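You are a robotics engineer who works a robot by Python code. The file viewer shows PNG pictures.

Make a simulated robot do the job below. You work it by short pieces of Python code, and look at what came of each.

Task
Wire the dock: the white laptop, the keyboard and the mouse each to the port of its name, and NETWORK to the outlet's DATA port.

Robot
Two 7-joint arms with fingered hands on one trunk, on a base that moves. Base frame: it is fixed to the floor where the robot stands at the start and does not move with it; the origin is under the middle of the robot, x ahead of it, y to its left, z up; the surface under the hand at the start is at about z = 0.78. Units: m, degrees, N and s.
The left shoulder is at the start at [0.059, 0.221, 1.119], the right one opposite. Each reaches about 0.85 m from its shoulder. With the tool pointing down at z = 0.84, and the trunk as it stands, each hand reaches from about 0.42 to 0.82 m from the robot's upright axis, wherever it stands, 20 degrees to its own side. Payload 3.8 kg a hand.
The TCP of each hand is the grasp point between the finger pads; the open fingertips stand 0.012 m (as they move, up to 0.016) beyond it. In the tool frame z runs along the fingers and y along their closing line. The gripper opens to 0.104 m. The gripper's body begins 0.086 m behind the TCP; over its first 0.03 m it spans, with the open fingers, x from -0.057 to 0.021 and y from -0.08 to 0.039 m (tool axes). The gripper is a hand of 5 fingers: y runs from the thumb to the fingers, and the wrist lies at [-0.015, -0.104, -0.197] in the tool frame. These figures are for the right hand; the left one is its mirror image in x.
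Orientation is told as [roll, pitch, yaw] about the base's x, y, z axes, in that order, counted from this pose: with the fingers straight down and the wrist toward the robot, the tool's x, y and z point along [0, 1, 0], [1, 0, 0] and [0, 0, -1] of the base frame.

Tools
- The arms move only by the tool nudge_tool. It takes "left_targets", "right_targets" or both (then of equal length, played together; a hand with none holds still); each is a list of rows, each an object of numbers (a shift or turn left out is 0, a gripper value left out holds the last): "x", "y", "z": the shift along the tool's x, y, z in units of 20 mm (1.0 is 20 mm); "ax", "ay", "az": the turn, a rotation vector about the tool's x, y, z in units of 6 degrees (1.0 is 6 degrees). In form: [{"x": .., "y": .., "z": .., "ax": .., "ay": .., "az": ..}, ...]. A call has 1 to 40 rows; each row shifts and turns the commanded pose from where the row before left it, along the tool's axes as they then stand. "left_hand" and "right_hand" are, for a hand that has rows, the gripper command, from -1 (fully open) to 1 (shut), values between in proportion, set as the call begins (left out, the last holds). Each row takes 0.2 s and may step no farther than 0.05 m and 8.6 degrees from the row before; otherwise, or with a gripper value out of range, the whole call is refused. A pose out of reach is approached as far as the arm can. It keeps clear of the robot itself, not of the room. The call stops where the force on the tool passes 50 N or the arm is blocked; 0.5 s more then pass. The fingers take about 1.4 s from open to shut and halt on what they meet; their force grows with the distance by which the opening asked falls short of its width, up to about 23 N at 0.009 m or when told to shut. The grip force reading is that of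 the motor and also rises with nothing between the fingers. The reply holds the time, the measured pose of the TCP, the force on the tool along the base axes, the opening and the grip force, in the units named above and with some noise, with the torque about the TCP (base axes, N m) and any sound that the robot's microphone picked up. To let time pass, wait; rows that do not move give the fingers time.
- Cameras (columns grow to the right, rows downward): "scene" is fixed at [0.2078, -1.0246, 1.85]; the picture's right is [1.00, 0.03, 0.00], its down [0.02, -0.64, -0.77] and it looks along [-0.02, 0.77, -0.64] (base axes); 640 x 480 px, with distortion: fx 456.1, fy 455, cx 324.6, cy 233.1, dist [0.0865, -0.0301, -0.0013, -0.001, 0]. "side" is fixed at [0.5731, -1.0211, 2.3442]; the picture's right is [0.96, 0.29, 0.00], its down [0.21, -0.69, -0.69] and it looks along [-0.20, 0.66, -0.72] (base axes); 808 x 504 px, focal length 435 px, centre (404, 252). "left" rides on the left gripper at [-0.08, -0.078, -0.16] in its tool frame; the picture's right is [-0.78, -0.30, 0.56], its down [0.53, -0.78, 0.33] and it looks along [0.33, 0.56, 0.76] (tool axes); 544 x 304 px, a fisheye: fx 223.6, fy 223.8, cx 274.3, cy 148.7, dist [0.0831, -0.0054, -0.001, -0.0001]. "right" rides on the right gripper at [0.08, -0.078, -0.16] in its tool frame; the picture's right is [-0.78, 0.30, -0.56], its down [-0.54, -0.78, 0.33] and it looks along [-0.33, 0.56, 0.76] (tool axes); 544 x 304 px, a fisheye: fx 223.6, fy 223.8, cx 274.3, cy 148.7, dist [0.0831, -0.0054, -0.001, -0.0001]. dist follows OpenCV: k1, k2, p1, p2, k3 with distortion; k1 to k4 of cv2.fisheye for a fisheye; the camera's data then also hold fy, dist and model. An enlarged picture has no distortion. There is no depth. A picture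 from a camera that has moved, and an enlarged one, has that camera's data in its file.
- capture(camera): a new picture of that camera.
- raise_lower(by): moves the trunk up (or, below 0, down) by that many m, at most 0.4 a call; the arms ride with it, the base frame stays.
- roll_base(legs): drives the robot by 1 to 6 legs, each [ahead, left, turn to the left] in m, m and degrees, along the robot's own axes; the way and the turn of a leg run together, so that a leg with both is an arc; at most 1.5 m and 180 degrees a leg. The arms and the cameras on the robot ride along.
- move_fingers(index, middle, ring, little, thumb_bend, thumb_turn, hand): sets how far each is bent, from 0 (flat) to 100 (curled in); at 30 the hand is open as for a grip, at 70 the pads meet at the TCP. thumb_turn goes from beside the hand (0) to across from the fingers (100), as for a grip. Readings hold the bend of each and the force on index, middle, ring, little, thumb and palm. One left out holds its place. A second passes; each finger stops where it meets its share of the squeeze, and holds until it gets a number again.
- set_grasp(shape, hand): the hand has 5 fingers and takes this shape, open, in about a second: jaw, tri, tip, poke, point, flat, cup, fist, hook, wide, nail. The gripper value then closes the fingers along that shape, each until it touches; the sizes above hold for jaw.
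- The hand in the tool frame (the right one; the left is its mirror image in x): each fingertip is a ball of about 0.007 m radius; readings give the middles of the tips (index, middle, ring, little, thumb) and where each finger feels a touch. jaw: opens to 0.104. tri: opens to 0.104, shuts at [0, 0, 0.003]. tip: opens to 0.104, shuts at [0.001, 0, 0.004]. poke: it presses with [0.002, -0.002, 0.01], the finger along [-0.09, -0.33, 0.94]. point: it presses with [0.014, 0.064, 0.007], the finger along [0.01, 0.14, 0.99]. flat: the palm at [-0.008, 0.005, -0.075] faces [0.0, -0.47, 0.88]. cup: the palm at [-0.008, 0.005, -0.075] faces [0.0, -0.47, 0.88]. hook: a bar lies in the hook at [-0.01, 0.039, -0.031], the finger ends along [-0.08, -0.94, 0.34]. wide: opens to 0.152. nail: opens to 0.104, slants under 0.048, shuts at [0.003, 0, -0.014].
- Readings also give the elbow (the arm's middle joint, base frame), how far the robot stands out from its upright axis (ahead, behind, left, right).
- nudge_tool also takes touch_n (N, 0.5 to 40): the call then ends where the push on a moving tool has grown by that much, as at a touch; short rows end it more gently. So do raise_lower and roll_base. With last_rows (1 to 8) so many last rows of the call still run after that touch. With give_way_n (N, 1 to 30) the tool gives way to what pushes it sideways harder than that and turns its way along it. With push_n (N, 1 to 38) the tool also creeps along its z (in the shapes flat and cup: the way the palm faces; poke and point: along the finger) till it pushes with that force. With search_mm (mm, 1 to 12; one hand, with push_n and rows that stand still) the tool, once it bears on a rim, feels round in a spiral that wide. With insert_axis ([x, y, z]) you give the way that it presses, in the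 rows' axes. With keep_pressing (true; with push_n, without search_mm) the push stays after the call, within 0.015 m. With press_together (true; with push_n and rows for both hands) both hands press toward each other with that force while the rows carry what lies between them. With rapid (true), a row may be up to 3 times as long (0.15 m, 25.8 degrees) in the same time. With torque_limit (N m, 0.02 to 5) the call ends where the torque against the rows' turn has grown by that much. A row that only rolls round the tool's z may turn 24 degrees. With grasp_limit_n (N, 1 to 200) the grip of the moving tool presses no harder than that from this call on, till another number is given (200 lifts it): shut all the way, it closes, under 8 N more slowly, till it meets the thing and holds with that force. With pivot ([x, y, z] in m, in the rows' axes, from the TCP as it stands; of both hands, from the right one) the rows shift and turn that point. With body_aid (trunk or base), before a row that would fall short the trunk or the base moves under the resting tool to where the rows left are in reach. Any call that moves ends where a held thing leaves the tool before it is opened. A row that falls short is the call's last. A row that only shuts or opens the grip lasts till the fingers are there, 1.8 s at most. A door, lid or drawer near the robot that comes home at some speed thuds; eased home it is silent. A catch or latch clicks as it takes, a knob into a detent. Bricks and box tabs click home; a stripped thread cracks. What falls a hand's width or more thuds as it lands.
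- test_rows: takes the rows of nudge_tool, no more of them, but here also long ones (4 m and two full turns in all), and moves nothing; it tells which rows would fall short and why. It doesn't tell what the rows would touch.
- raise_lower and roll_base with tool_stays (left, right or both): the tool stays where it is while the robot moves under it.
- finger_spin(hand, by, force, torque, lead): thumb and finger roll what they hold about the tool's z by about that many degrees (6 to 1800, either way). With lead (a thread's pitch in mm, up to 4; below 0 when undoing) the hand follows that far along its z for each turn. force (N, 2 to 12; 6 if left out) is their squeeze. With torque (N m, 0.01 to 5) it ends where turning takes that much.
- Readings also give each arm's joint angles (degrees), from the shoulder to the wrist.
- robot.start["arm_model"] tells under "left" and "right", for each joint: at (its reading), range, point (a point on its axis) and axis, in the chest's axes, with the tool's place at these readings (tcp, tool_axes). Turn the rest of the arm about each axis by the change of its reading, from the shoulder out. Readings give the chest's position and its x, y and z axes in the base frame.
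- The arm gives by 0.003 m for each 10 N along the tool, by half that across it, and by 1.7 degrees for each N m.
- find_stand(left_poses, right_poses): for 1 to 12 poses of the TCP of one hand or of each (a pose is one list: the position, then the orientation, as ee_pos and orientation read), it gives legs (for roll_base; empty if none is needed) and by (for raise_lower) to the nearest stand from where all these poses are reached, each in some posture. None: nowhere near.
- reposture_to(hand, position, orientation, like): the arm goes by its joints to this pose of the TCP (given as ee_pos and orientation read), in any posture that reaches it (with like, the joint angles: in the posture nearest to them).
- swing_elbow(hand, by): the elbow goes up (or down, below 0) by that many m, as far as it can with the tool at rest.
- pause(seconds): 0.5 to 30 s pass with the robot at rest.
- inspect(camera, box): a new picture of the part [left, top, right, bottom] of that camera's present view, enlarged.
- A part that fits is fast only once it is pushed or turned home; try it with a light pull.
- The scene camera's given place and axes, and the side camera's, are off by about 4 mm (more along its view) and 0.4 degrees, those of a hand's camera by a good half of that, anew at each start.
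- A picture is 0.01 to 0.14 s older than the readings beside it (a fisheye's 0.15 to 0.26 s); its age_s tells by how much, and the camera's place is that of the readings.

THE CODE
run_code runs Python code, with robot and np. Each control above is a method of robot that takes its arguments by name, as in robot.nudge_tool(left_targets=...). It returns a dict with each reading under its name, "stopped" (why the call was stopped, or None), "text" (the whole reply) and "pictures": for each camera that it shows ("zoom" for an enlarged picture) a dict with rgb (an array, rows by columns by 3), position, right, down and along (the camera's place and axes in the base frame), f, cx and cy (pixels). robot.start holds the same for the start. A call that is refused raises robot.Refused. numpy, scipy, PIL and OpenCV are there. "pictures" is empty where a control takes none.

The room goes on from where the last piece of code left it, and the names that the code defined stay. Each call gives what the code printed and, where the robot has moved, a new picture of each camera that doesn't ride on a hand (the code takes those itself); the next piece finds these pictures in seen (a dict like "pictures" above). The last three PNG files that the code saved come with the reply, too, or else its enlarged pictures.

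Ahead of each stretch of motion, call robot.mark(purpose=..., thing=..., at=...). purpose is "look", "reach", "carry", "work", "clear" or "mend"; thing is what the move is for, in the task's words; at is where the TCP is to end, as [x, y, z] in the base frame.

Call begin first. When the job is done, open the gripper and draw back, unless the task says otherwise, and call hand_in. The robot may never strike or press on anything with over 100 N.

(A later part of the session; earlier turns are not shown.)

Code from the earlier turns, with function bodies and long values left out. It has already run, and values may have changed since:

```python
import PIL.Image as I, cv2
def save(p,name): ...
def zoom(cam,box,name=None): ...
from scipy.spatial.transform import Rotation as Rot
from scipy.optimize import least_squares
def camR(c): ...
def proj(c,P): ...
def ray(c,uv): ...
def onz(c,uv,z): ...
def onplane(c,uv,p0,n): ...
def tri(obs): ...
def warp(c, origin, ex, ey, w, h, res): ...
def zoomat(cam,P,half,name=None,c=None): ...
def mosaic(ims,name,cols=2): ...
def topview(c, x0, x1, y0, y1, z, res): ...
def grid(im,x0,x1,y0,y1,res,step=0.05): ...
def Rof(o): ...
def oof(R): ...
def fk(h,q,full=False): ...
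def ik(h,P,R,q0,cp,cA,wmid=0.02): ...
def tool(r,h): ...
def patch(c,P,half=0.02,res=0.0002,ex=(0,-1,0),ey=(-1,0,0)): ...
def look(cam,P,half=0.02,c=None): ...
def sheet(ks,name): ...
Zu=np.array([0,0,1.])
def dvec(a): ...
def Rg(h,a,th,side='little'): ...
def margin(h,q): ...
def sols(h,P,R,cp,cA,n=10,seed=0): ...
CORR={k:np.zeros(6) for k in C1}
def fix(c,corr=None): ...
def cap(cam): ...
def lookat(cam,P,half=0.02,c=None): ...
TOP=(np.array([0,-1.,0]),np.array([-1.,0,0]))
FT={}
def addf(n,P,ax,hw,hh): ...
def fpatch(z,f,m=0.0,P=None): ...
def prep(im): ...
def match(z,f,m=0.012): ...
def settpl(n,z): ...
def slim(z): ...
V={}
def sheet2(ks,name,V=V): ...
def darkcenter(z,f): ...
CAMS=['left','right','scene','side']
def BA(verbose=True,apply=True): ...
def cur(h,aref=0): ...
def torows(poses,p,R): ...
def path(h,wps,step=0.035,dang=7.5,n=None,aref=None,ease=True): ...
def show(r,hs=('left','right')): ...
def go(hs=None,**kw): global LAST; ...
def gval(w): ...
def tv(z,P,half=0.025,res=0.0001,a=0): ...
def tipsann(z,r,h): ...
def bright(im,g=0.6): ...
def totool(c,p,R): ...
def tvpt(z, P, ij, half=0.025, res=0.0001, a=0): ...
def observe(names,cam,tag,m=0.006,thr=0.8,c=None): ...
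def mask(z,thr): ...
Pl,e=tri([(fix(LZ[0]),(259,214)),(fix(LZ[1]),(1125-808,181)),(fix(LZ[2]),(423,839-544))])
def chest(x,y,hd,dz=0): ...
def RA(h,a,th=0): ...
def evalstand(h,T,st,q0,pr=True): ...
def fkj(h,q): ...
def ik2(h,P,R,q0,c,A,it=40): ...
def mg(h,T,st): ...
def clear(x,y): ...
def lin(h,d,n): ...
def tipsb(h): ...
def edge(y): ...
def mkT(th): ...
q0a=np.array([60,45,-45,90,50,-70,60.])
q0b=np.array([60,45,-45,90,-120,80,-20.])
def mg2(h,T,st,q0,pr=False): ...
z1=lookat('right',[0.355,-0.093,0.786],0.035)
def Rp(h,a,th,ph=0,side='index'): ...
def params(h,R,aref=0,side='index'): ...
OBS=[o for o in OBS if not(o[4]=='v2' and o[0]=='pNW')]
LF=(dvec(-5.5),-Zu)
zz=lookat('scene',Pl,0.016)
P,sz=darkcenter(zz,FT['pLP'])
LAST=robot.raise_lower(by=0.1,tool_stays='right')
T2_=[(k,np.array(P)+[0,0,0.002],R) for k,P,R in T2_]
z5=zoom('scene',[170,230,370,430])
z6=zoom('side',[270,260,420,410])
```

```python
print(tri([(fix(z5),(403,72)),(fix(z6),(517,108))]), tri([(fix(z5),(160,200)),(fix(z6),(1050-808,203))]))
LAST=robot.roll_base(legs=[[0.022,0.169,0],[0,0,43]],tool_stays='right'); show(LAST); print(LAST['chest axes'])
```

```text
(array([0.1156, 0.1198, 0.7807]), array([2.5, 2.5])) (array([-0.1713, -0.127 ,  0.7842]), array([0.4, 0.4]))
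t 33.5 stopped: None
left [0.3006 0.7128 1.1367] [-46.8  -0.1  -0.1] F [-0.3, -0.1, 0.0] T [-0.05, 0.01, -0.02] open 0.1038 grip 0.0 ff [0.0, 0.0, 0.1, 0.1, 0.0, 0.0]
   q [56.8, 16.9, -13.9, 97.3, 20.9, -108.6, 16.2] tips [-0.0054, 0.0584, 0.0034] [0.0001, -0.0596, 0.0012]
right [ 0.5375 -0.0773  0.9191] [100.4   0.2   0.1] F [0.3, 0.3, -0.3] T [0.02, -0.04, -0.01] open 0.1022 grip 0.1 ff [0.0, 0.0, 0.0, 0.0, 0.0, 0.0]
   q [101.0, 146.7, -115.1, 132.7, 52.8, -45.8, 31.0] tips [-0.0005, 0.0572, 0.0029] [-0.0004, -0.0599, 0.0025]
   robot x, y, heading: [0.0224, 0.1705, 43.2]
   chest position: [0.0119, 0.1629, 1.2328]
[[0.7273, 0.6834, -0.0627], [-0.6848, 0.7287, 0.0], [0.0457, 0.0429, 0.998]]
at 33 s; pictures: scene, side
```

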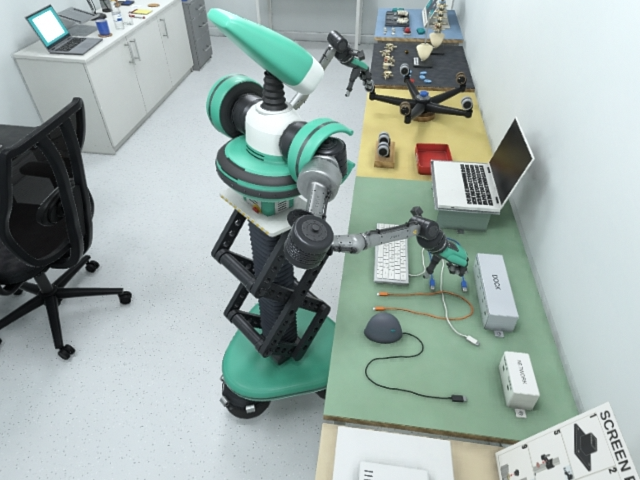

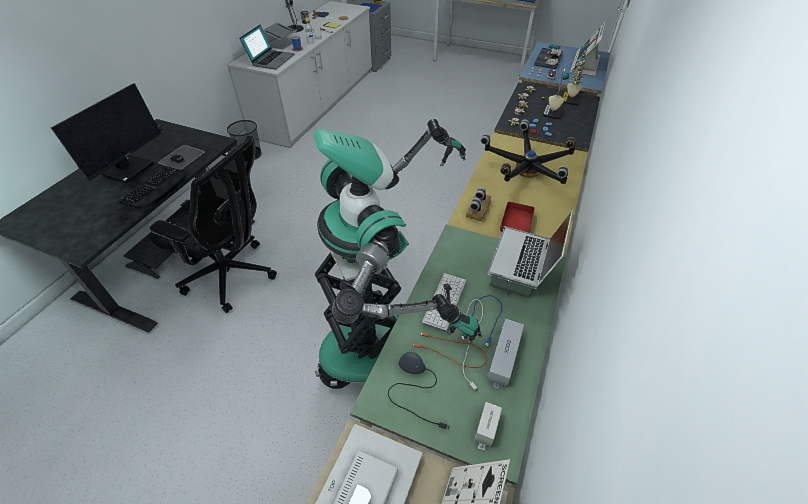

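```python
def offsets(names,cam,m=0.007,c=None):
    c=c or cap(cam); out=[]
    for n in names:
        f=FT[n]; z=lookat(cam,f['P'],max(f['hw'],f['hh'])+m,c)
        if z is None: continue
        uv,sc=match(z,f,m)
        if sc>0.8:
            d=ray(fix(z),uv); v=f['P']-fix(z)['position']; e=d*np.dot(v,d)-v; print(n,round(sc,2),np.round(e*1000,2)); out.append((n,slim(z),uv,sc))
    return out
o3=offsets(['pPH','pMO','pLA','pKB','DOCK','kb','kb2','kb4'],'right')
def chestnow(): return np.array(LAST['chest position']),np.array(LAST['chest axes']).T
def simpath(h,W,q,n=14):
    c,A=chestnow(); W=np.array(W,float)
    for i in range(len(W)-1):
        for s in np.linspace(0,1,n)[1:]:
            w=W[i]+(W[i+1]-W[i])*s; q,e,el=ik2(h,w[:3],Rp(h,*w[3:]),q,c,A,it=10)
        print(np.round(w,3),np.round(q),round(e,4),np.round(el,2))
    return q
c,A=chestnow()
for s in (q0a,q0b,np.array([2,110,-90,105,46,48,-8.]),np.array(LAST['right_joint angles'])):
    q,e,el=ik2('right',[0.36,-0.095,0.815],Rp('right',182,0),s,c,A); print(np.round(q),round(e,4),np.round(el,2))
q,e,el=ik2('right',[0.36,-0.095,0.815],Rp('right',182,0),np.array([2,110,-90,105,46,48,-8.]),c,A)
simpath('right',[[0.36,-0.095,0.815,182,0,0],[0.36,-0.095,0.774,182,0,0],[0.37,-0.1,0.85,195,0,0],[0.43,-0.13,0.9,240,0,0],[0.5,-0.1,0.88,300,0,0],[0.6,-0.03,0.81,354,0,0],[0.648,-0.034,0.81,354,0,0]],q)
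```

```text
pPH 1.0 [ 0.18 -0.28  0.08]
pMO 0.99 [ 0.23 -0.25  0.17]
pLA 1.0 [ 0.29 -0.19  0.26]
pKB 1.0 [ 0.36 -0.2   0.35]
DOCK 1.0 [ 0.21 -0.13  0.26]
kb 0.97 [ 0.48 -0.61 -0.13]
kb2 0.95 [ 0.52 -0.78 -0.53]
kb4 0.95 [ 0.64 -0.62 -0.22]
[ -1. 118. -90. 119.  47.  39.  -7.] 0.0 [ 0.38 -0.16  1.34]
[  27.  120. -108.  119. -156.  -32. -170.] 0.0 [ 0.33 -0.2   1.34]
[ -0. 118. -91. 119.  46.  39.  -7.] 0.0 [ 0.38 -0.16  1.34]
[  72.  137. -130.  119.  140.  -37. -119.] 0.0 [ 0.2  -0.26  1.28]
[  0.36   -0.095   0.774 182.      0.      0.   ] [ -1. 109. -90. 113.  49.  37.  -9.] 0.0 [ 0.39 -0.18  1.3 ]
[  0.37  -0.1    0.85 195.     0.     0.  ] [ -1. 125. -86. 120.  29.  42.   1.] 0.0 [ 0.38 -0.15  1.37]
[  0.43  -0.13   0.9  240.     0.     0.  ] [  5. 127. -72. 108. -18.  60.  14.] 0.0 [ 0.37 -0.15  1.38]
[  0.5   -0.1    0.88 300.     0.     0.  ] [  9. 110. -50. 105. -69.  80.   9.] 0.0 [ 0.39 -0.17  1.31]
[  0.6   -0.03   0.81 354.     0.     0.  ] [  16.   79.  -41.   95. -121.   97.  -24.] 0.0 [ 0.41 -0.15  1.16]
[  0.648  -0.034   0.81  354.      0.      0.   ] [  46.   77.  -70.   82. -117.   93.  -30.] 0.0 [ 0.43 -0.13  1.17]
at 33 s; pictures: 373_zoom.png, 374_zoom.png, 375_zoom.png
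```

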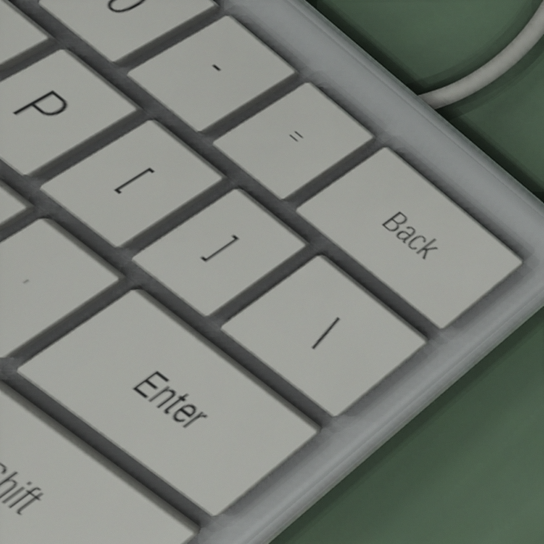

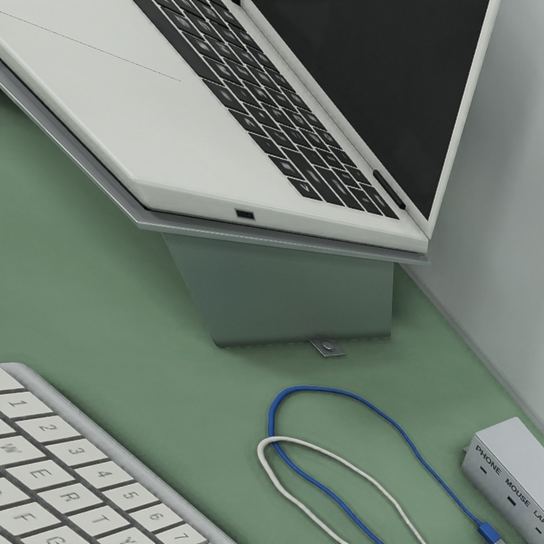

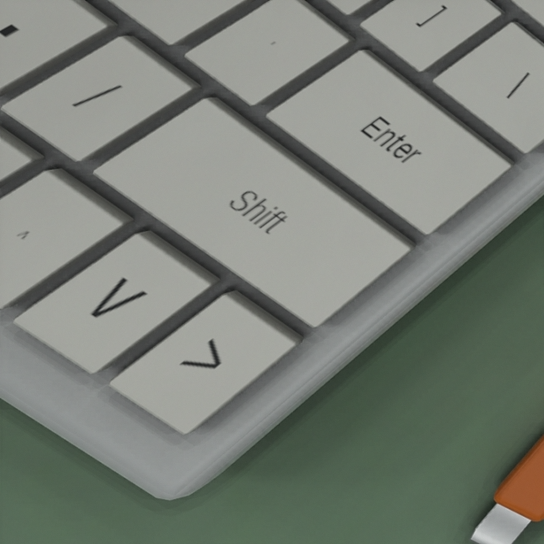

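```python
for n,z,uv,sc in o3: OBS.append((n,z,uv,sc,'v3'))
observe(['pLP'],'right','v3',m=0.005)
def jpath(h,P,R,like):
    c,A=chestnow(); q1,e,el=ik2(h,P,R,np.array(like,float),c,A); qs=np.array(LAST[h+'_joint angles'])
    for s in np.linspace(0,1,9):
        p,r_,J,pt=fkj(h,np.radians(qs+(q1-qs)*s)); Rw=A@r_; pw=c+A@p
        print(np.round(pw,3),np.round(params(h,Rw,180)),'cam',np.round(pw+Rw@[0.08,-0.078,-0.16],2),'elbow',np.round(c+A@pt[3],2))
    return q1
q1=jpath('right',[0.362,-0.093,0.865],Rp('right',182,0),[-1,122,-90,119,46,39,-7]); print(np.round(q1))
```

```text
right []
[ 0.537 -0.077  0.919] [100.   0.   0.] cam [ 0.45 -0.01  1.08] elbow [ 0.15 -0.26  1.19]
[ 0.538 -0.098  0.917] [109.  -7.  -1.] cam [ 0.43 -0.03  1.06] elbow [ 0.16 -0.26  1.24]
[ 0.534 -0.11   0.913] [120. -13.  -0.] cam [ 0.41 -0.05  1.05] elbow [ 0.18 -0.26  1.29]
[ 0.526 -0.114  0.907] [131. -16.   2.] cam [ 0.39 -0.07  1.04] elbow [ 0.2  -0.25  1.33]
[ 0.51  -0.112  0.898] [142. -17.   5.] cam [ 0.37 -0.09  1.03] elbow [ 0.23 -0.23  1.36]
[ 0.485 -0.107  0.886] [154. -15.   6.] cam [ 0.35 -0.11  1.03] elbow [ 0.27 -0.21  1.38]
[ 0.451 -0.101  0.874] [165. -11.   6.] cam [ 0.33 -0.13  1.02] elbow [ 0.3  -0.19  1.39]
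[ 0.409 -0.096  0.866] [174.  -6.   4.] cam [ 0.31 -0.15  1.02] elbow [ 0.34 -0.17  1.4 ]
[ 0.362 -0.093  0.865] [182.   0.  -0.] cam [ 0.28 -0.17  1.03] elbow [ 0.37 -0.15  1.39]
[  0. 128. -91. 125.  42.  42.  -2.]
at 33 s; pictures: none, as the robot has not moved
```

```python
robot.mark(purpose='reach',thing='laptop cable plug (dock end)',at=[0.359,-0.096,0.774])
LAST=robot.reposture_to(hand='right',position=[0.362,-0.093,0.868],orientation=[float(v) for v in oof(Rp('right',182,0))],like=[float(v) for v in q1]); show(LAST,['right'])
go(right_targets=path('right',[[0.36,-0.094,0.86,182,0]],n=2)+[{}]*1,right_hand=gval(0.024))
c=cap('right'); save(c,'a.png')
PB=[0.357,-0.097,0.7863]
zB5=lookat('right',PB,0.025,c); zB6=lookat('side',PB,0.025); zB7=lookat('scene',PB,0.025)
mosaic([tv(z,PB) for z in (zB5,zB6,zB7)],'b.png',3)
observe(['kb','kb4','kb2','pPH','pMO','pLA','pKB','pNW','pLP','DOCK','pVO','pDA','NET'],'right','v4',c=c)
```

```text
t 37.1 stopped: None
right [ 0.3624 -0.0919  0.8679] [-178.    -0.1    0.2] F [0.6, -0.1, 0.0] T [0.03, -0.03, -0.03] open 0.1022 grip 0.2 ff [0.0, 0.0, 0.0, 0.0, 0.1, 0.0]
   q [1.6, 129.1, -92.3, 126.2, 41.3, 41.5, -1.8] tips [-0.0005, 0.0572, 0.0029] [-0.0004, -0.0599, 0.0025]
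   robot x, y, heading: [0.0224, 0.1705, 43.2]
   chest position: [0.0141, 0.1616, 1.2317]
t 38.2 stopped: None
right [ 0.3594 -0.0956  0.8612] [-178.1   -0.2   -0.3] F [0.2, 0.4, -0.8] T [-0.05, 0.02, -0.02] open 0.0405 grip 0.0 ff [0.0, 0.0, 0.0, 0.0, 0.0, 0.0]
   q [2.1, 127.2, -93.2, 125.0, 41.6, 41.7, -2.8] tips [0.0016, 0.0253, -0.0134] [0.0014, -0.0316, -0.0129]
   right joints allow a turn about the tool's z of: [70.0, -160.0]
   robot x, y, heading: [0.0223, 0.1705, 43.2]
   chest position: [0.0142, 0.1618, 1.2317]
right [('kb', 0.2), ('kb4', 0.73), ('kb2', 0.89), ('pPH', 0), ('pMO', 0.21), ('pLA', 0.47), ('pKB', 0.17), ('pNW', 0.4), ('pLP', 1.0), ('DOCK', 0)]
at 39 s; pictures: scene, side, a.png, b.png
```

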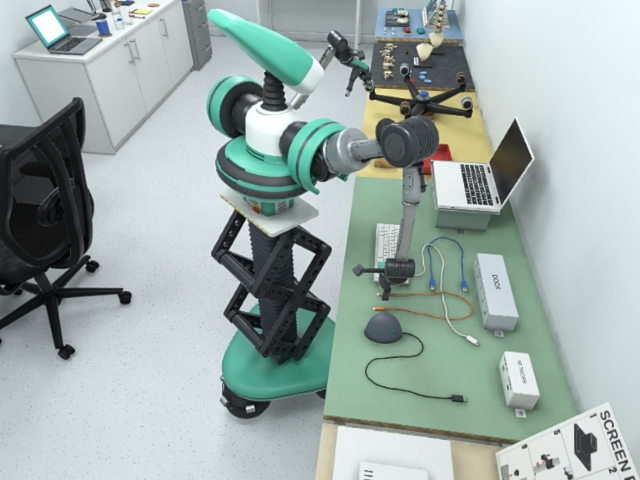

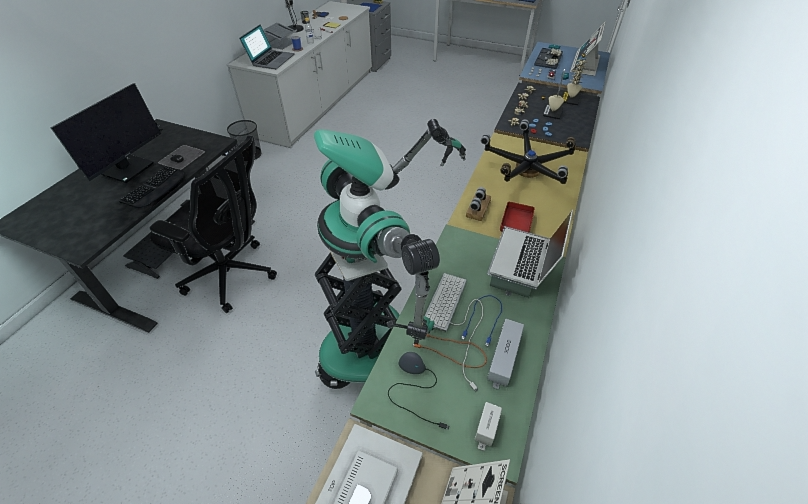

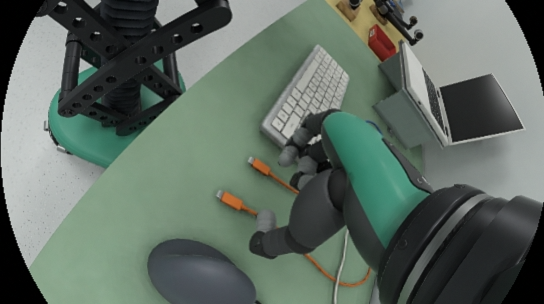

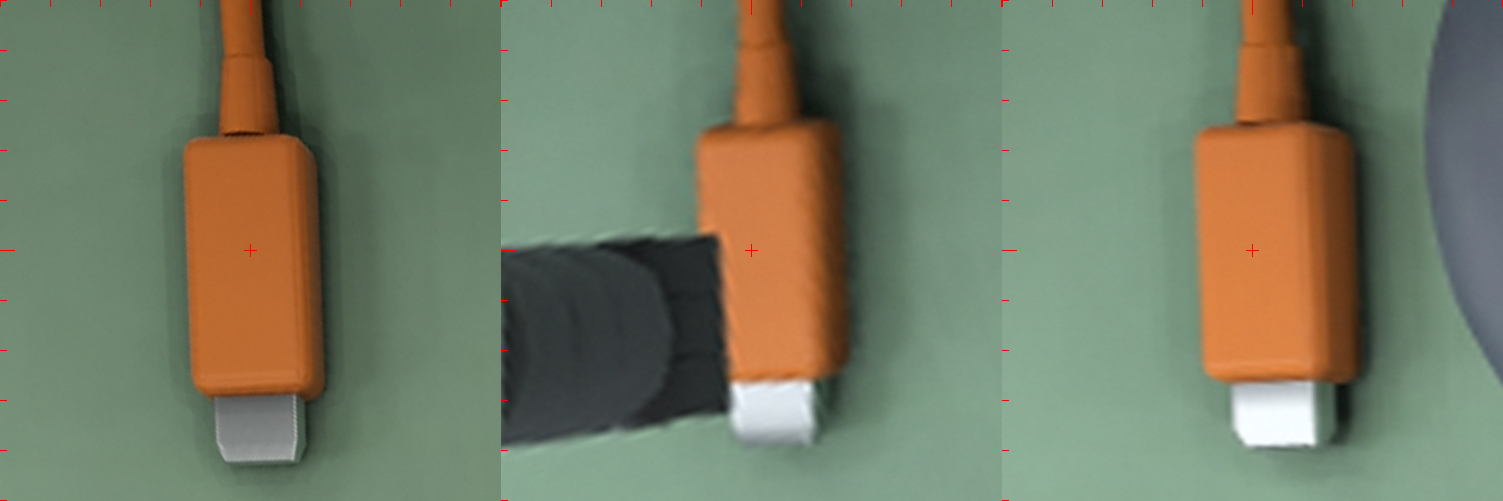

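```python
for n,z,P,ij,tag in [('oC1',z1,[0.355,-0.093,0.7863],(252,412),'v1b'),('oC2',z1,[0.355,-0.093,0.7863],(334,410),'v1b')]:
    # that patch was drawn with the corrections of that time
    pass
for n,z,ij in [('oC1',zB5,(217,446)),('oC2',zB5,(296,443)),('oC1',zB7,(231,426)),('oC2',zB7,(312,424)),('oC1',zB6,(230,425)),('oC2',zB6,(310,424))]:
    if n not in FT: addf(n,np.array(PB)+[-0.018,0,-0.002],TOP,0.002,0.002)
    OBS.append((n,slim(z),tvpt(z,PB,ij),1,'v4'))
import inspect as _ins
ZC=[(n,0.7843,0.0006) for n in('oA1','oA2','oB1','oB2','oC1','oC2')]
def BA(verbose=True,apply=True):
    names=sorted({o[0] for o in OBS}); ix={n:i for i,n in enumerate(names)}
    tags=sorted({(o[4],o[1]['cam']) for o in OBS if o[1]['cam'] in('left','right')}); tx={t:i for i,t in enumerate(tags)}
    x0=np.r_[np.concatenate([CORR[c] for c in CAMS]),np.concatenate([FT[n]['P'] for n in names]),np.zeros(6*len(tags))]
    ii=np.array([ix[o[0]] for o in OBS]); kk=np.array([CAMS.index(o[1]['cam']) for o in OBS]); RR=np.array([camR(o[1]) for o in OBS]); pp=np.array([o[1]['position'] for o in OBS])
    dd=np.array([camR(o[1])@ray(o[1],o[2]) for o in OBS]); tt=np.array([tx.get((o[4],o[1]['cam']),len(tags)) for o in OBS])
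    sg=np.array([max(0.00012 if (o[0][0] in'pl' and o[0] not in('ltab','lapk')) or o[0] in('DOCK','NET') or o[0][0]=='T' else 0.0004 if o[0][0]!='o' or o[0]=='otabL' else 0.0002,0.00022 if o[1]['cam'] in('scene','side') else 0) for o in OBS])
    N=len(names)
    def res(x,parts=False):
        cs=x[:24].reshape(4,6); Ps=x[24:24+3*N].reshape(-1,3); vs=x[24+3*N:].reshape(-1,6); v2=np.vstack([vs,np.zeros(6)])
        dR=Rot.from_rotvec(cs[:,:3]).as_matrix()
        q=np.einsum('nij,nj->ni',dR[kk],np.einsum('nij,nj->ni',RR,Ps[ii]-pp)-cs[kk,3:]); q=q+np.cross(v2[tt,:3],q)-v2[tt,3:]
        e1=(q-dd*(q*dd).sum(1)[:,None])/sg[:,None]
        pr=np.concatenate([cs[k]/np.r_[[np.radians(.25 if k<2 else .4)]*3,[.003 if k<2 else .005]*3] for k in range(4)])
        pv=(vs/np.r_[[np.radians(.03)]*3,[.00015]*3]).ravel()
        G=lambda n:Ps[ix[n]]; st=[]
        a=[G('p'+s) for s in('PH','MO','LA','KB','NW')]
        for j in range(3): st+=list((a[j]-2*a[j+1]+a[j+2])/0.0001)
        st+=[(a[0][2]-a[4][2])/0.0001,(G('pVO')[2]-G('pDA')[2])/0.0001]
        st+=[(G('dtabR')[2]-G(n)[2])/0.0005 for n in('otabL','ltab')]+[(G(n)[2]-z)/s for n,z,s in ZC]
        if parts: return e1,np.array(st),vs
        return np.r_[e1.ravel(),pr,pv,st]
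    s=least_squares(res,x0,x_scale=0.001,loss='soft_l1',f_scale=2.5); x=s.x
    sd=np.sqrt(np.diag(np.linalg.pinv(s.jac.T@s.jac))); e1,st,vs=res(x,True)
    if apply:
        for k,c in enumerate(CAMS): CORR[c]=x[6*k:6*k+6]
        for n in names: FT[n]['P']=x[24+3*ix[n]:27+3*ix[n]]
    if verbose:
        print('cost',round(s.cost,1),'n',len(OBS))
        for k,c in enumerate(CAMS): print(c,np.round(np.degrees(x[6*k:6*k+3]),2),np.round(x[6*k+3:6*k+6]*1e3,1),'sd',np.round(np.degrees(sd[6*k:6*k+3]),2),np.round(sd[6*k+3:6*k+6]*1e3,1))
        for n in names:
            if verbose>1 or n[0]=='p': print(n,x[24+3*ix[n]:27+3*ix[n]],np.round(sd[24+3*ix[n]:27+3*ix[n]]*1e3,1))
        print('bad',[(o[0],o[1]['cam'],o[4],float(round(np.linalg.norm(e),1))) for o,e in zip(OBS,e1) if np.linalg.norm(e)>2.5],'st',np.round(st[-len(ZC):],1))
BA()
print([FT[n]['P'] for n in('oC1','oC2','DOCK','NET','dtabR')])
mosaic([tv(z,PB) for z in (zB5,zB6,zB7)],'b.png',3)
```

```text
cost 33.1 n 108
left [-0.07  0.14 -0.4 ] [ 3.4 -3.  -0.1] sd [0.1  0.11 0.09] [0.7 0.8 0.9]
right [ 0.08  0.12 -0.1 ] [ 2.8 -0.3 -5.8] sd [0.1  0.05 0.06] [0.3 0.4 0.6]
scene [ 0.21 -0.38 -0.09] [-3.5 -1.6 -1.6] sd [0.06 0.08 0.11] [1.9 1.6 1.6]
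side [ 0.17 -0.19 -0.29] [0.9 0.5 1.2] sd [0.08 0.07 0.1 ] [2.4 2.5 1.9]
pDA [ 0.6498 -0.3737  0.8188] [0.5 0.5 0.7]
pKB [ 0.6601 -0.0858  0.8187] [0.3 0.4 0.7]
pLA [ 0.6653 -0.0362  0.8187] [0.3 0.4 0.7]
pLP [0.6274 0.2733 0.8986] [0.7 0.7 0.8]
pMO [0.6705 0.0133 0.8187] [0.4 0.5 0.7]
pNW [ 0.6549 -0.1353  0.8187] [0.3 0.4 0.7]
pPH [0.6758 0.0628 0.8187] [0.4 0.5 0.7]
pVO [ 0.6557 -0.3181  0.8188] [0.5 0.5 0.7]
bad [] st [-0.8 -0.8  0.1  0.   0.3  0.3]
[array([ 0.3386, -0.0933,  0.7845]), array([ 0.3388, -0.1013,  0.7845]), array([ 0.7048, -0.043 ,  0.8509]), array([ 0.6851, -0.3508,  0.851 ]), array([ 0.6912, -0.182 ,  0.7848])]
at 39 s; pictures: b.png
```

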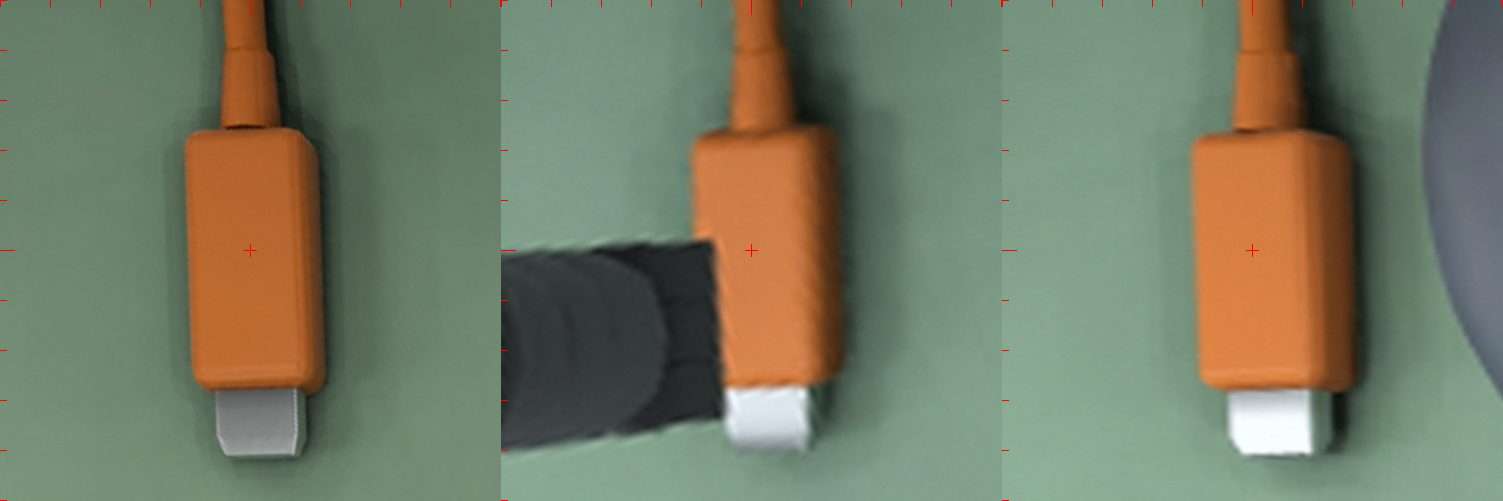

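```python
go(right_targets=path('right',[[0.3615,-0.0955,0.81,181.6,0],[0.3618,-0.0962,0.7795,181.6,0]],step=0.022)); print(tipsb('right'))
p,R=tool(LAST,'right')
d=np.array([0.3618,-0.0962,0.777])-p
rows=lin('right',d,2)+lin('right',[0,0,-0.009],9)
go(right_targets=rows,touch_n=3); print(tipsb('right'))
p,R=tool(LAST,'right')
z1=lookat('right',p+R@[0.005,0.0,-0.012],0.03); mosaic([bright(tipsann(z1,LAST,'right'))],'a.png',1)
```

```text
t 40.4 stopped: None
right [ 0.3613 -0.097   0.7786] [-178.1    0.2    0.2] F [-0.5, 0.6, -0.5] T [-0.01, 0.01, -0.02] open 0.0247 grip 0.1 ff [0.0, 0.0, 0.0, 0.0, 0.0, 0.1]
   q [5.0, 110.6, -94.3, 113.9, 45.2, 36.2, -6.8] tips [0.0019, 0.0195, -0.0135] [0.0017, -0.0202, -0.0148]
   right joints allow a turn about the tool's z of: [110.0, -210.0]
   robot x, y, heading: [0.0223, 0.1705, 43.2]
   chest position: [0.0142, 0.1616, 1.2317]
[[ 0.3588 -0.0775  0.792 ]
 [ 0.3603 -0.1172  0.7935]]
t 42.6 stopped: stopped in row 9 (right hand): the force on the tool changed by as much as was asked; the commanded pose now lies on the row's line, as far along as the tool got
right [ 0.3622 -0.0949  0.7723] [-178.1    0.2    0.2] F [0.1, 0.7, 3.0] T [0.02, 0.0, 0.0] open 0.0244 grip 0.1 ff [2.3, 0.0, 0.0, 0.0, 0.1, 0.0]
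   q [5.1, 109.6, -94.1, 113.2, 45.4, 35.9, -6.8] tips [0.0031, 0.0187, -0.0137] [0.0017, -0.0202, -0.0148]
   right_touch: [[0.006, 0.0149, -0.0075], -, -, -, -]
   right joints allow a turn about the tool's z of: [110.0, -210.0]
   robot x, y, heading: [0.0223, 0.1704, 43.2]
   chest position: [0.0141, 0.1618, 1.2317]
   stopped in row 9 (right hand): the force on the tool changed by as much as was asked; the commanded pose now lies on the row's line, as far along as the tool got
[[ 0.3585 -0.0763  0.7859]
 [ 0.3612 -0.1151  0.7872]]
at 43 s; pictures: scene, side, a.png
```

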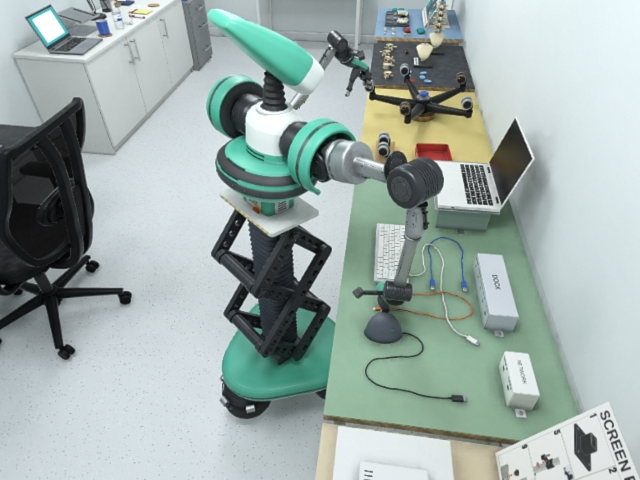

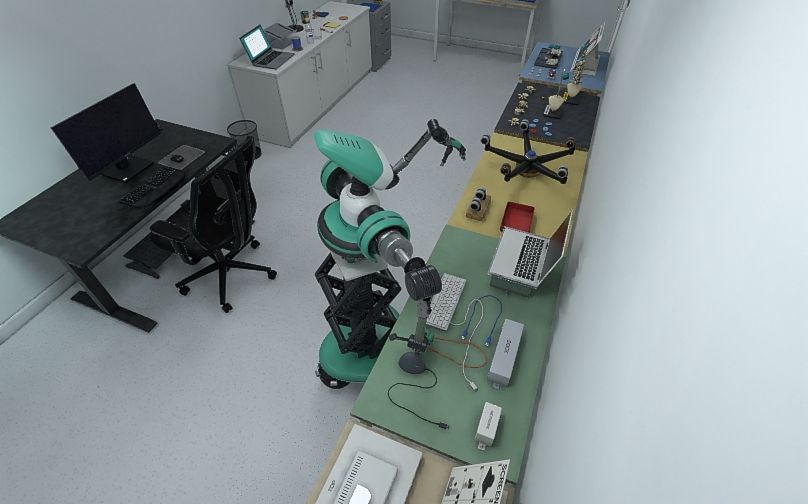

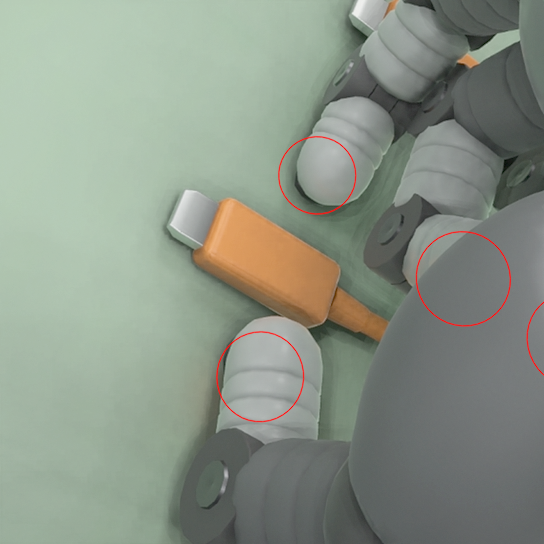

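```python
rows=[dict(ax=-0.2,x=0.03)]+[{}]*5
go(right_targets=rows,right_hand=1,grasp_limit_n=5,push_n=3); print(tipsb('right'))
p,R=tool(LAST,'right')
z1=lookat('right',p+R@[0.008,0.0,-0.012],0.022); mosaic([z1],'a.png',1)
```

```text
t 44.4 stopped: None
right [ 0.3602 -0.0946  0.773 ] [-178.1    0.2   -1.1] F [0.1, -0.8, 3.1] T [0.1, 0.03, -0.01] open 0.0086 grip 5.1 ff [8.4, 0.1, 0.0, 0.0, 5.5, 0.1]
   q [5.0, 109.1, -94.7, 112.4, 45.2, 37.6, -6.9] tips [0.0024, 0.0099, -0.0141] [0.0028, -0.0131, -0.0154]
   left_mean force: [0.23, 0.06, 0.06]
   right_mean force: [0.07, 0.3, 2.2]
   right_touch: [[0.0032, 0.0081, -0.0103], -, -, -, [0.0012, -0.0083, -0.0119]]
   right joints allow a turn about the tool's z of: [110.0, -210.0]
   robot x, y, heading: [0.0223, 0.1704, 43.2]
   chest position: [0.0139, 0.1617, 1.2317]
[[ 0.3575 -0.0851  0.7873]
 [ 0.3579 -0.1081  0.7882]]
at 44 s; pictures: scene, side, a.png
```

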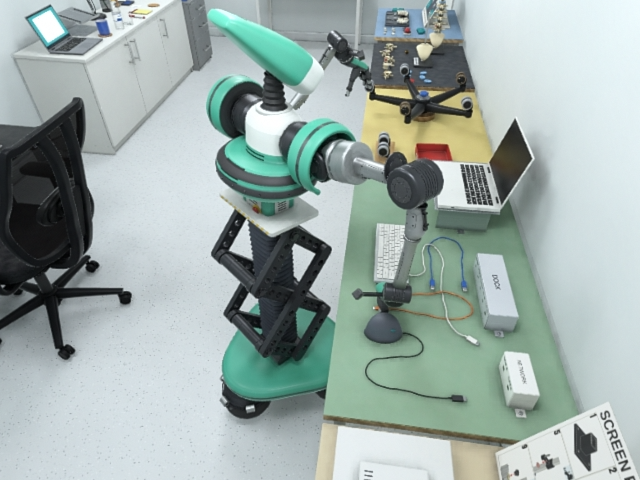

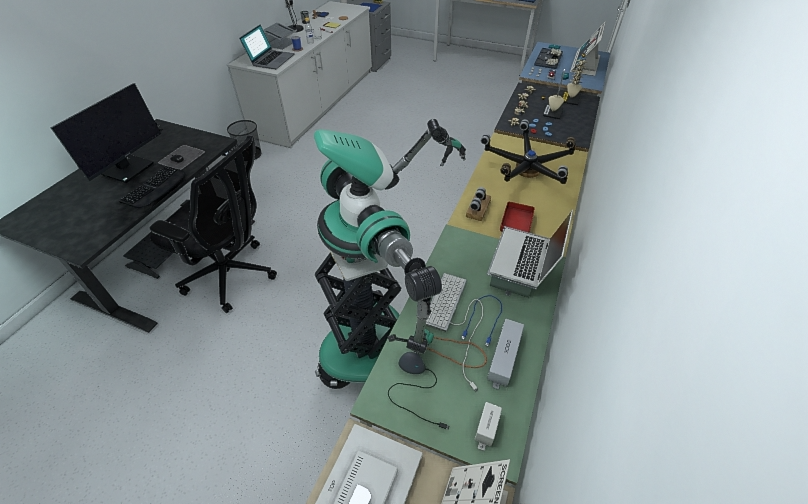

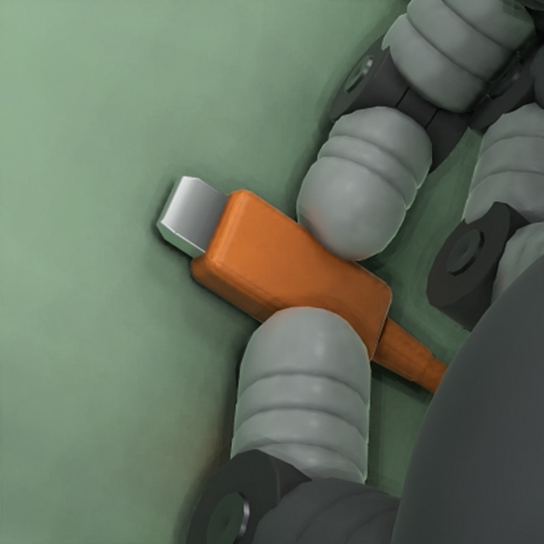

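```python
robot.mark(purpose='carry',thing='laptop cable plug to the dock LAPTOP port',at=[0.645,-0.034,0.81])
go(right_targets=lin('right',[0,0,0.004],1)+lin('right',[0,0,0.024],3)); print(tipsb('right'))
p,R=tool(LAST,'right')
z1=lookat('right',p+R@[0.008,0.0,-0.012],0.022); z2=lookat('scene',p+R@[0.008,0.0,-0.012],0.03); z3=lookat('side',p+R@[0.008,0.0,-0.012],0.03); mosaic([z1,z2,z3],'a.png',3)
```

```text
t 45.6 stopped: None
right [ 0.3623 -0.0945  0.8004] [-178.2    0.2   -0.9] F [0.2, -0.7, -0.3] T [0.0, -0.01, -0.03] open 0.0083 grip 4.9 ff [4.3, 0.1, 0.1, 0.0, 4.3, 0.0]
   q [4.2, 114.6, -94.0, 116.5, 43.9, 38.6, -5.4] tips [0.0024, 0.0099, -0.0141] [0.0029, -0.0129, -0.016]
   right_touch: [[0.0031, 0.0054, -0.0122], -, -, -, [0.0018, -0.0067, -0.0113]]
   right joints allow a turn about the tool's z of: [120.0, -210.0]
   robot x, y, heading: [0.0223, 0.1705, 43.2]
   chest position: [0.0141, 0.1618, 1.2317]
[[ 0.3596 -0.0849  0.8147]
 [ 0.3599 -0.1077  0.8162]]
at 46 s; pictures: scene, side
```

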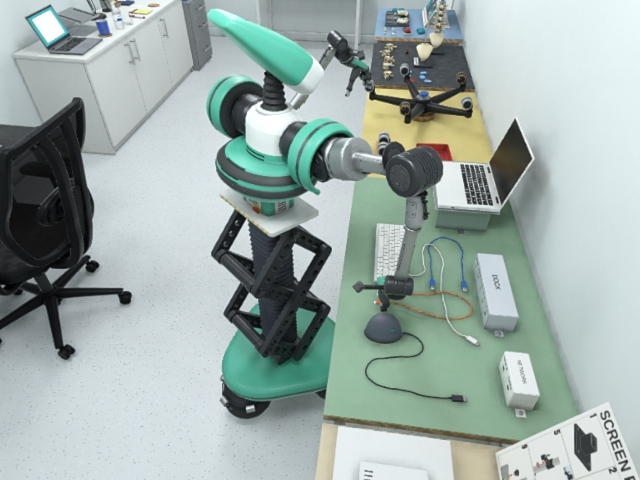

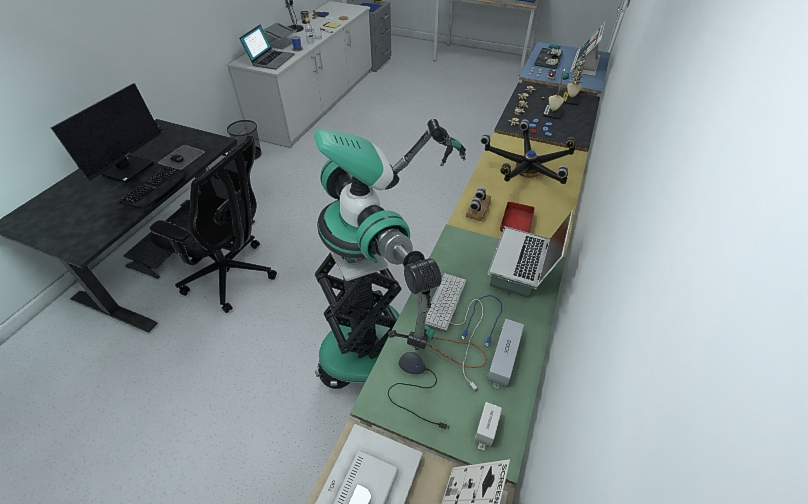

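```python
_n=[0]
def out(ims,cols=3):
    _n[0]+=1; mosaic(ims,'v%03d.png'%_n[0],cols)
from scipy.spatial import ConvexHull
from scipy.ndimage import map_coordinates
DIM={'C':dict(L=.026,W=.0124,T=.0065,r=.0013,l=.0065,w=.0082,t=.0025,tl=.0017,ti=.0006),
     'A':dict(L=.028,W=.016,T=.008,r=.0016,l=.010,w=.012,t=.0045,tl=.003,ti=.001),
     'N':dict(L=.028,W=.015,T=.012,r=.0016,l=.014,w=.0117,t=.008,tl=.003,ti=.001)}
def metal(D):
    v=[]
    for x,i in ((0,0),(D['l']-D['tl'],0),(D['l'],D['ti'])):
        for sy,sz in((1,1),(-1,1),(-1,-1),(1,-1)): v.append([x,sy*(D['w']/2-i),sz*(D['t']/2-i)])
    F=[[k*4+j,k*4+(j+1)%4,k*4+4+(j+1)%4,k*4+4+j] for k in(0,1) for j in range(4)]+[[8,9,10,11]]
    return np.array(v),F
def bodyc(D):
    r=D['r']; return np.array([[x,y,z] for x in(-r,-D['L']+r) for y in(D['W']/2-r,-D['W']/2+r) for z in(D['T']/2-r,-D['T']/2+r)])
def inbox(P,D,m=0): return (P[...,0]<m)&(P[...,0]>-D['L']-m)&(np.abs(P[...,1])<D['W']/2+m)&(np.abs(P[...,2])<D['T']/2+m)
def edge_specs(D,e):
    # e: camera place in the plug frame. returns (kind,i,j,s)
    out=[]; C=bodyc(D); v=-e/np.linalg.norm(e); u1=np.cross(v,[0.3,0.2,1]);u1/=np.linalg.norm(u1);u2=np.cross(v,u1)
    q=C-e; xy=np.stack([q@u1/(q@v),q@u2/(q@v)],1); hv=ConvexHull(xy).vertices
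    for i,j in zip(hv,np.roll(hv,-1)):
        n=max(2,int(np.linalg.norm(C[i]-C[j])/0.0012))
        out+=[('b',i,j,s) for s in (np.arange(n)+.5)/n]
    M,F=metal(D); cen=np.array([D['l']/2,0,0]); vis={}
    for f in F:
        n=np.cross(M[f[1]]-M[f[0]],M[f[2]]-M[f[1]]); n/=np.linalg.norm(n); c=M[f].mean(0); n*=np.sign(n@(c-cen))
        for i,j in zip(f,f[1:]+f[:1]): vis.setdefault((min(i,j),max(i,j)),[]).append((n@(e-c)/np.linalg.norm(e-c),n))
    for (i,j),l in vis.items():
        if len(l)<2 or max(l[0][0],l[1][0])<0.05: continue
        if min(l[0][0],l[1][0])>0 and l[0][1]@l[1][1]>0.7: continue
        n=max(2,int(np.linalg.norm(M[i]-M[j])/0.0007)); out+=[('m',i,j,s) for s in (np.arange(n)+.8)/(n+.6)]
    return out
def edge_pts(D,e,sp):
    C=bodyc(D); M,_=metal(D); k=np.array([s[0]=='b' for s in sp]); i=np.array([s[1] for s in sp]); j=np.array([s[2] for s in sp]); s=np.array([s[3] for s in sp])[:,None]
    A=np.where(k[:,None],C[i%8],M[i]); B=np.where(k[:,None],C[j%8],M[j]); P=A+(B-A)*s
    n=np.cross(B-A,P-e); n/=np.linalg.norm(n,axis=1)[:,None]; cen=np.where(k[:,None],[-D['L']/2,0,0],[D['l']/2,0,0]); n*=np.sign(((P-cen)*n).sum(1))[:,None]
    return P+n*D['r']*k[:,None],n,k
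def poseR(x): return Rot.from_euler('ZYX',x[3:6],degrees=True).as_matrix()
def segdist(P,e,a,b):
    ts=np.linspace(0,1,8); c=a+np.outer(ts,b-a); d=e-P; d/=np.linalg.norm(d,axis=1)[:,None]
    w=c[None]-P[:,None]; t=np.maximum((w*d[:,None]).sum(2),0); return np.linalg.norm(w-t[...,None]*d[:,None],axis=2).min(1)
def fitplug(kind,views,x0,free=(),occ=(),sig=(.005,.005,.005,10,10,10),ws=(.0012,.0008,.0005,.0004),draw=True,ref=None):
    D=dict(DIM[kind]); x0=np.array(x0,float); x=x0.copy(); vf=[fix(z) if 'cam' in z and not z.get('fixed') else z for z in views]
    gs=[cv2.GaussianBlur(z['rgb'].astype(np.float32),(0,0),1.0) for z in views]
    for w in ws:
        data=[]
        for z,g in zip(vf,gs):
            R=poseR(x); e=R.T@(z['position']-x[:3]); sp=edge_specs(D,e); P,n,k=edge_pts(D,e,sp); d=(e-P)/np.linalg.norm(e-P,axis=1)[:,None]
            tr=P[:,None]+d[:,None]*np.linspace(0.0008,0.035,50)[None,:,None]
            ok=k|~inbox(tr,D,0.0003).any(1)
            tb=P[:,None]+d[:,None]*np.linspace(-0.02,0.02,80)[None,:,None]
            ok&=~(k&((tb[...,0]>0)&(tb[...,0]<D['l']+.0005)&(np.abs(tb[...,1])<D['w']/2+.0005)&(np.abs(tb[...,2])<D['t']/2+.0005)).any(1))
            ok&=~(k&((tb[...,0]<-D['L'])&(np.hypot(tb[...,1],tb[...,2])<.0038)).any(1))
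            Pw=x[:3]+P@R.T; nw=n@R.T
            for a,b,r_ in occ: ok&=segdist(Pw,z['position'],a,b)>r_
            ts=np.linspace(-w,w,41); uv=proj(z,(Pw[:,None]+ts[None,:,None]*nw[:,None]).reshape(-1,3))
            pr=np.stack([map_coordinates(g[...,c],[uv[:,1],uv[:,0]],order=1,mode='nearest') for c in range(3)],-1).reshape(len(P),41,3)
            gr=np.linalg.norm(np.gradient(pr,axis=1),axis=2)*np.exp(-(ts/w)**2*0.5); b=gr.argmax(1); st=gr.max(1)/(ts[1]-ts[0])/1000
            ok&=(b>1)&(b<39)&(st>25)
            T=Pw+ts[b][:,None]*nw
            if ok.sum(): data.append((z,[s for s,o in zip(sp,ok) if o],T[ok],nw[ok],0.00012 if z['cam'] in('left','right') else 0.0002))
        def res(y):
            D2=dict(D); D2.update({f:v for f,v in zip(free,y[6:])}); R=poseR(y); o=[]
            for z,sp,T,nw,s in data:
                P,n,k=edge_pts(D2,R.T@(z['position']-y[:3]),sp); o.append(((y[:3]+P@R.T-T)*nw).sum(1)/s)
            return np.concatenate(o+[(y[:6]-x0)/np.array(sig),(y[6:]-np.array([DIM[kind][f] for f in free]))/0.001])
        s=least_squares(res,np.r_[x,[D[f] for f in free]],loss='cauchy',f_scale=1.2 if w<.0006 else 2.5,x_scale=np.r_[[.001]*3,[1]*3,[.001]*len(free)]); x=s.x[:6]; D.update({f:v for f,v in zip(free,s.x[6:])})
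    sd=np.sqrt(np.diag(np.linalg.pinv(s.jac.T@s.jac)))[:6]*2
    print('plug',x[:3],'yaw,pitch,roll',np.round(x[3:],1),'sd',np.round(sd[:3]*1e3,2),np.round(sd[3:],1),'n',[len(d[1]) for d in data],'med',round(float(np.median(np.abs(s.fun))),2),{f:round(D[f]*1e3,2) for f in free})
    ims=[]
    for z in vf:
        im=z['rgb'].copy(); R=poseR(x); e=R.T@(z['position']-x[:3]); P,n,k=edge_pts(D,e,edge_specs(D,e))
        for uv in proj(z,x[:3]+P@R.T): cv2.circle(im,(int(uv[0]*8),int(uv[1]*8)),8,(255,0,255),-1,cv2.LINE_AA,3)
        for d in data:
            if d[0] is z:
                for uv in proj(z,d[2]): cv2.circle(im,(int(uv[0]*8),int(uv[1]*8)),8,(0,255,255),-1,cv2.LINE_AA,3)
        ims.append(im)
    return x,D,ims
HV=[z1,z2,z3]
x,D,ims=fitplug('C',[zB5,zB7],[0.3433,-0.0972,0.7831,181.6,0,0],free=('L','W','T','l','w','t')); out(ims+HV[:1],3); out(HV[1:],2)
```

```text
plug [ 0.344  -0.0966  0.7826] yaw,pitch,roll [182.   -2.1  -4.6] sd [0.26 0.11 0.2 ] [0.4 0.9 2.8] n [94, 91] med 0.32 {'L': np.float64(25.75), 'W': np.float64(12.01), 'T': np.float64(7.15), 'l': np.float64(6.67), 'w': np.float64(7.9), 't': np.float64(1.94)}
at 46 s; pictures: v001.png, v002.png
```

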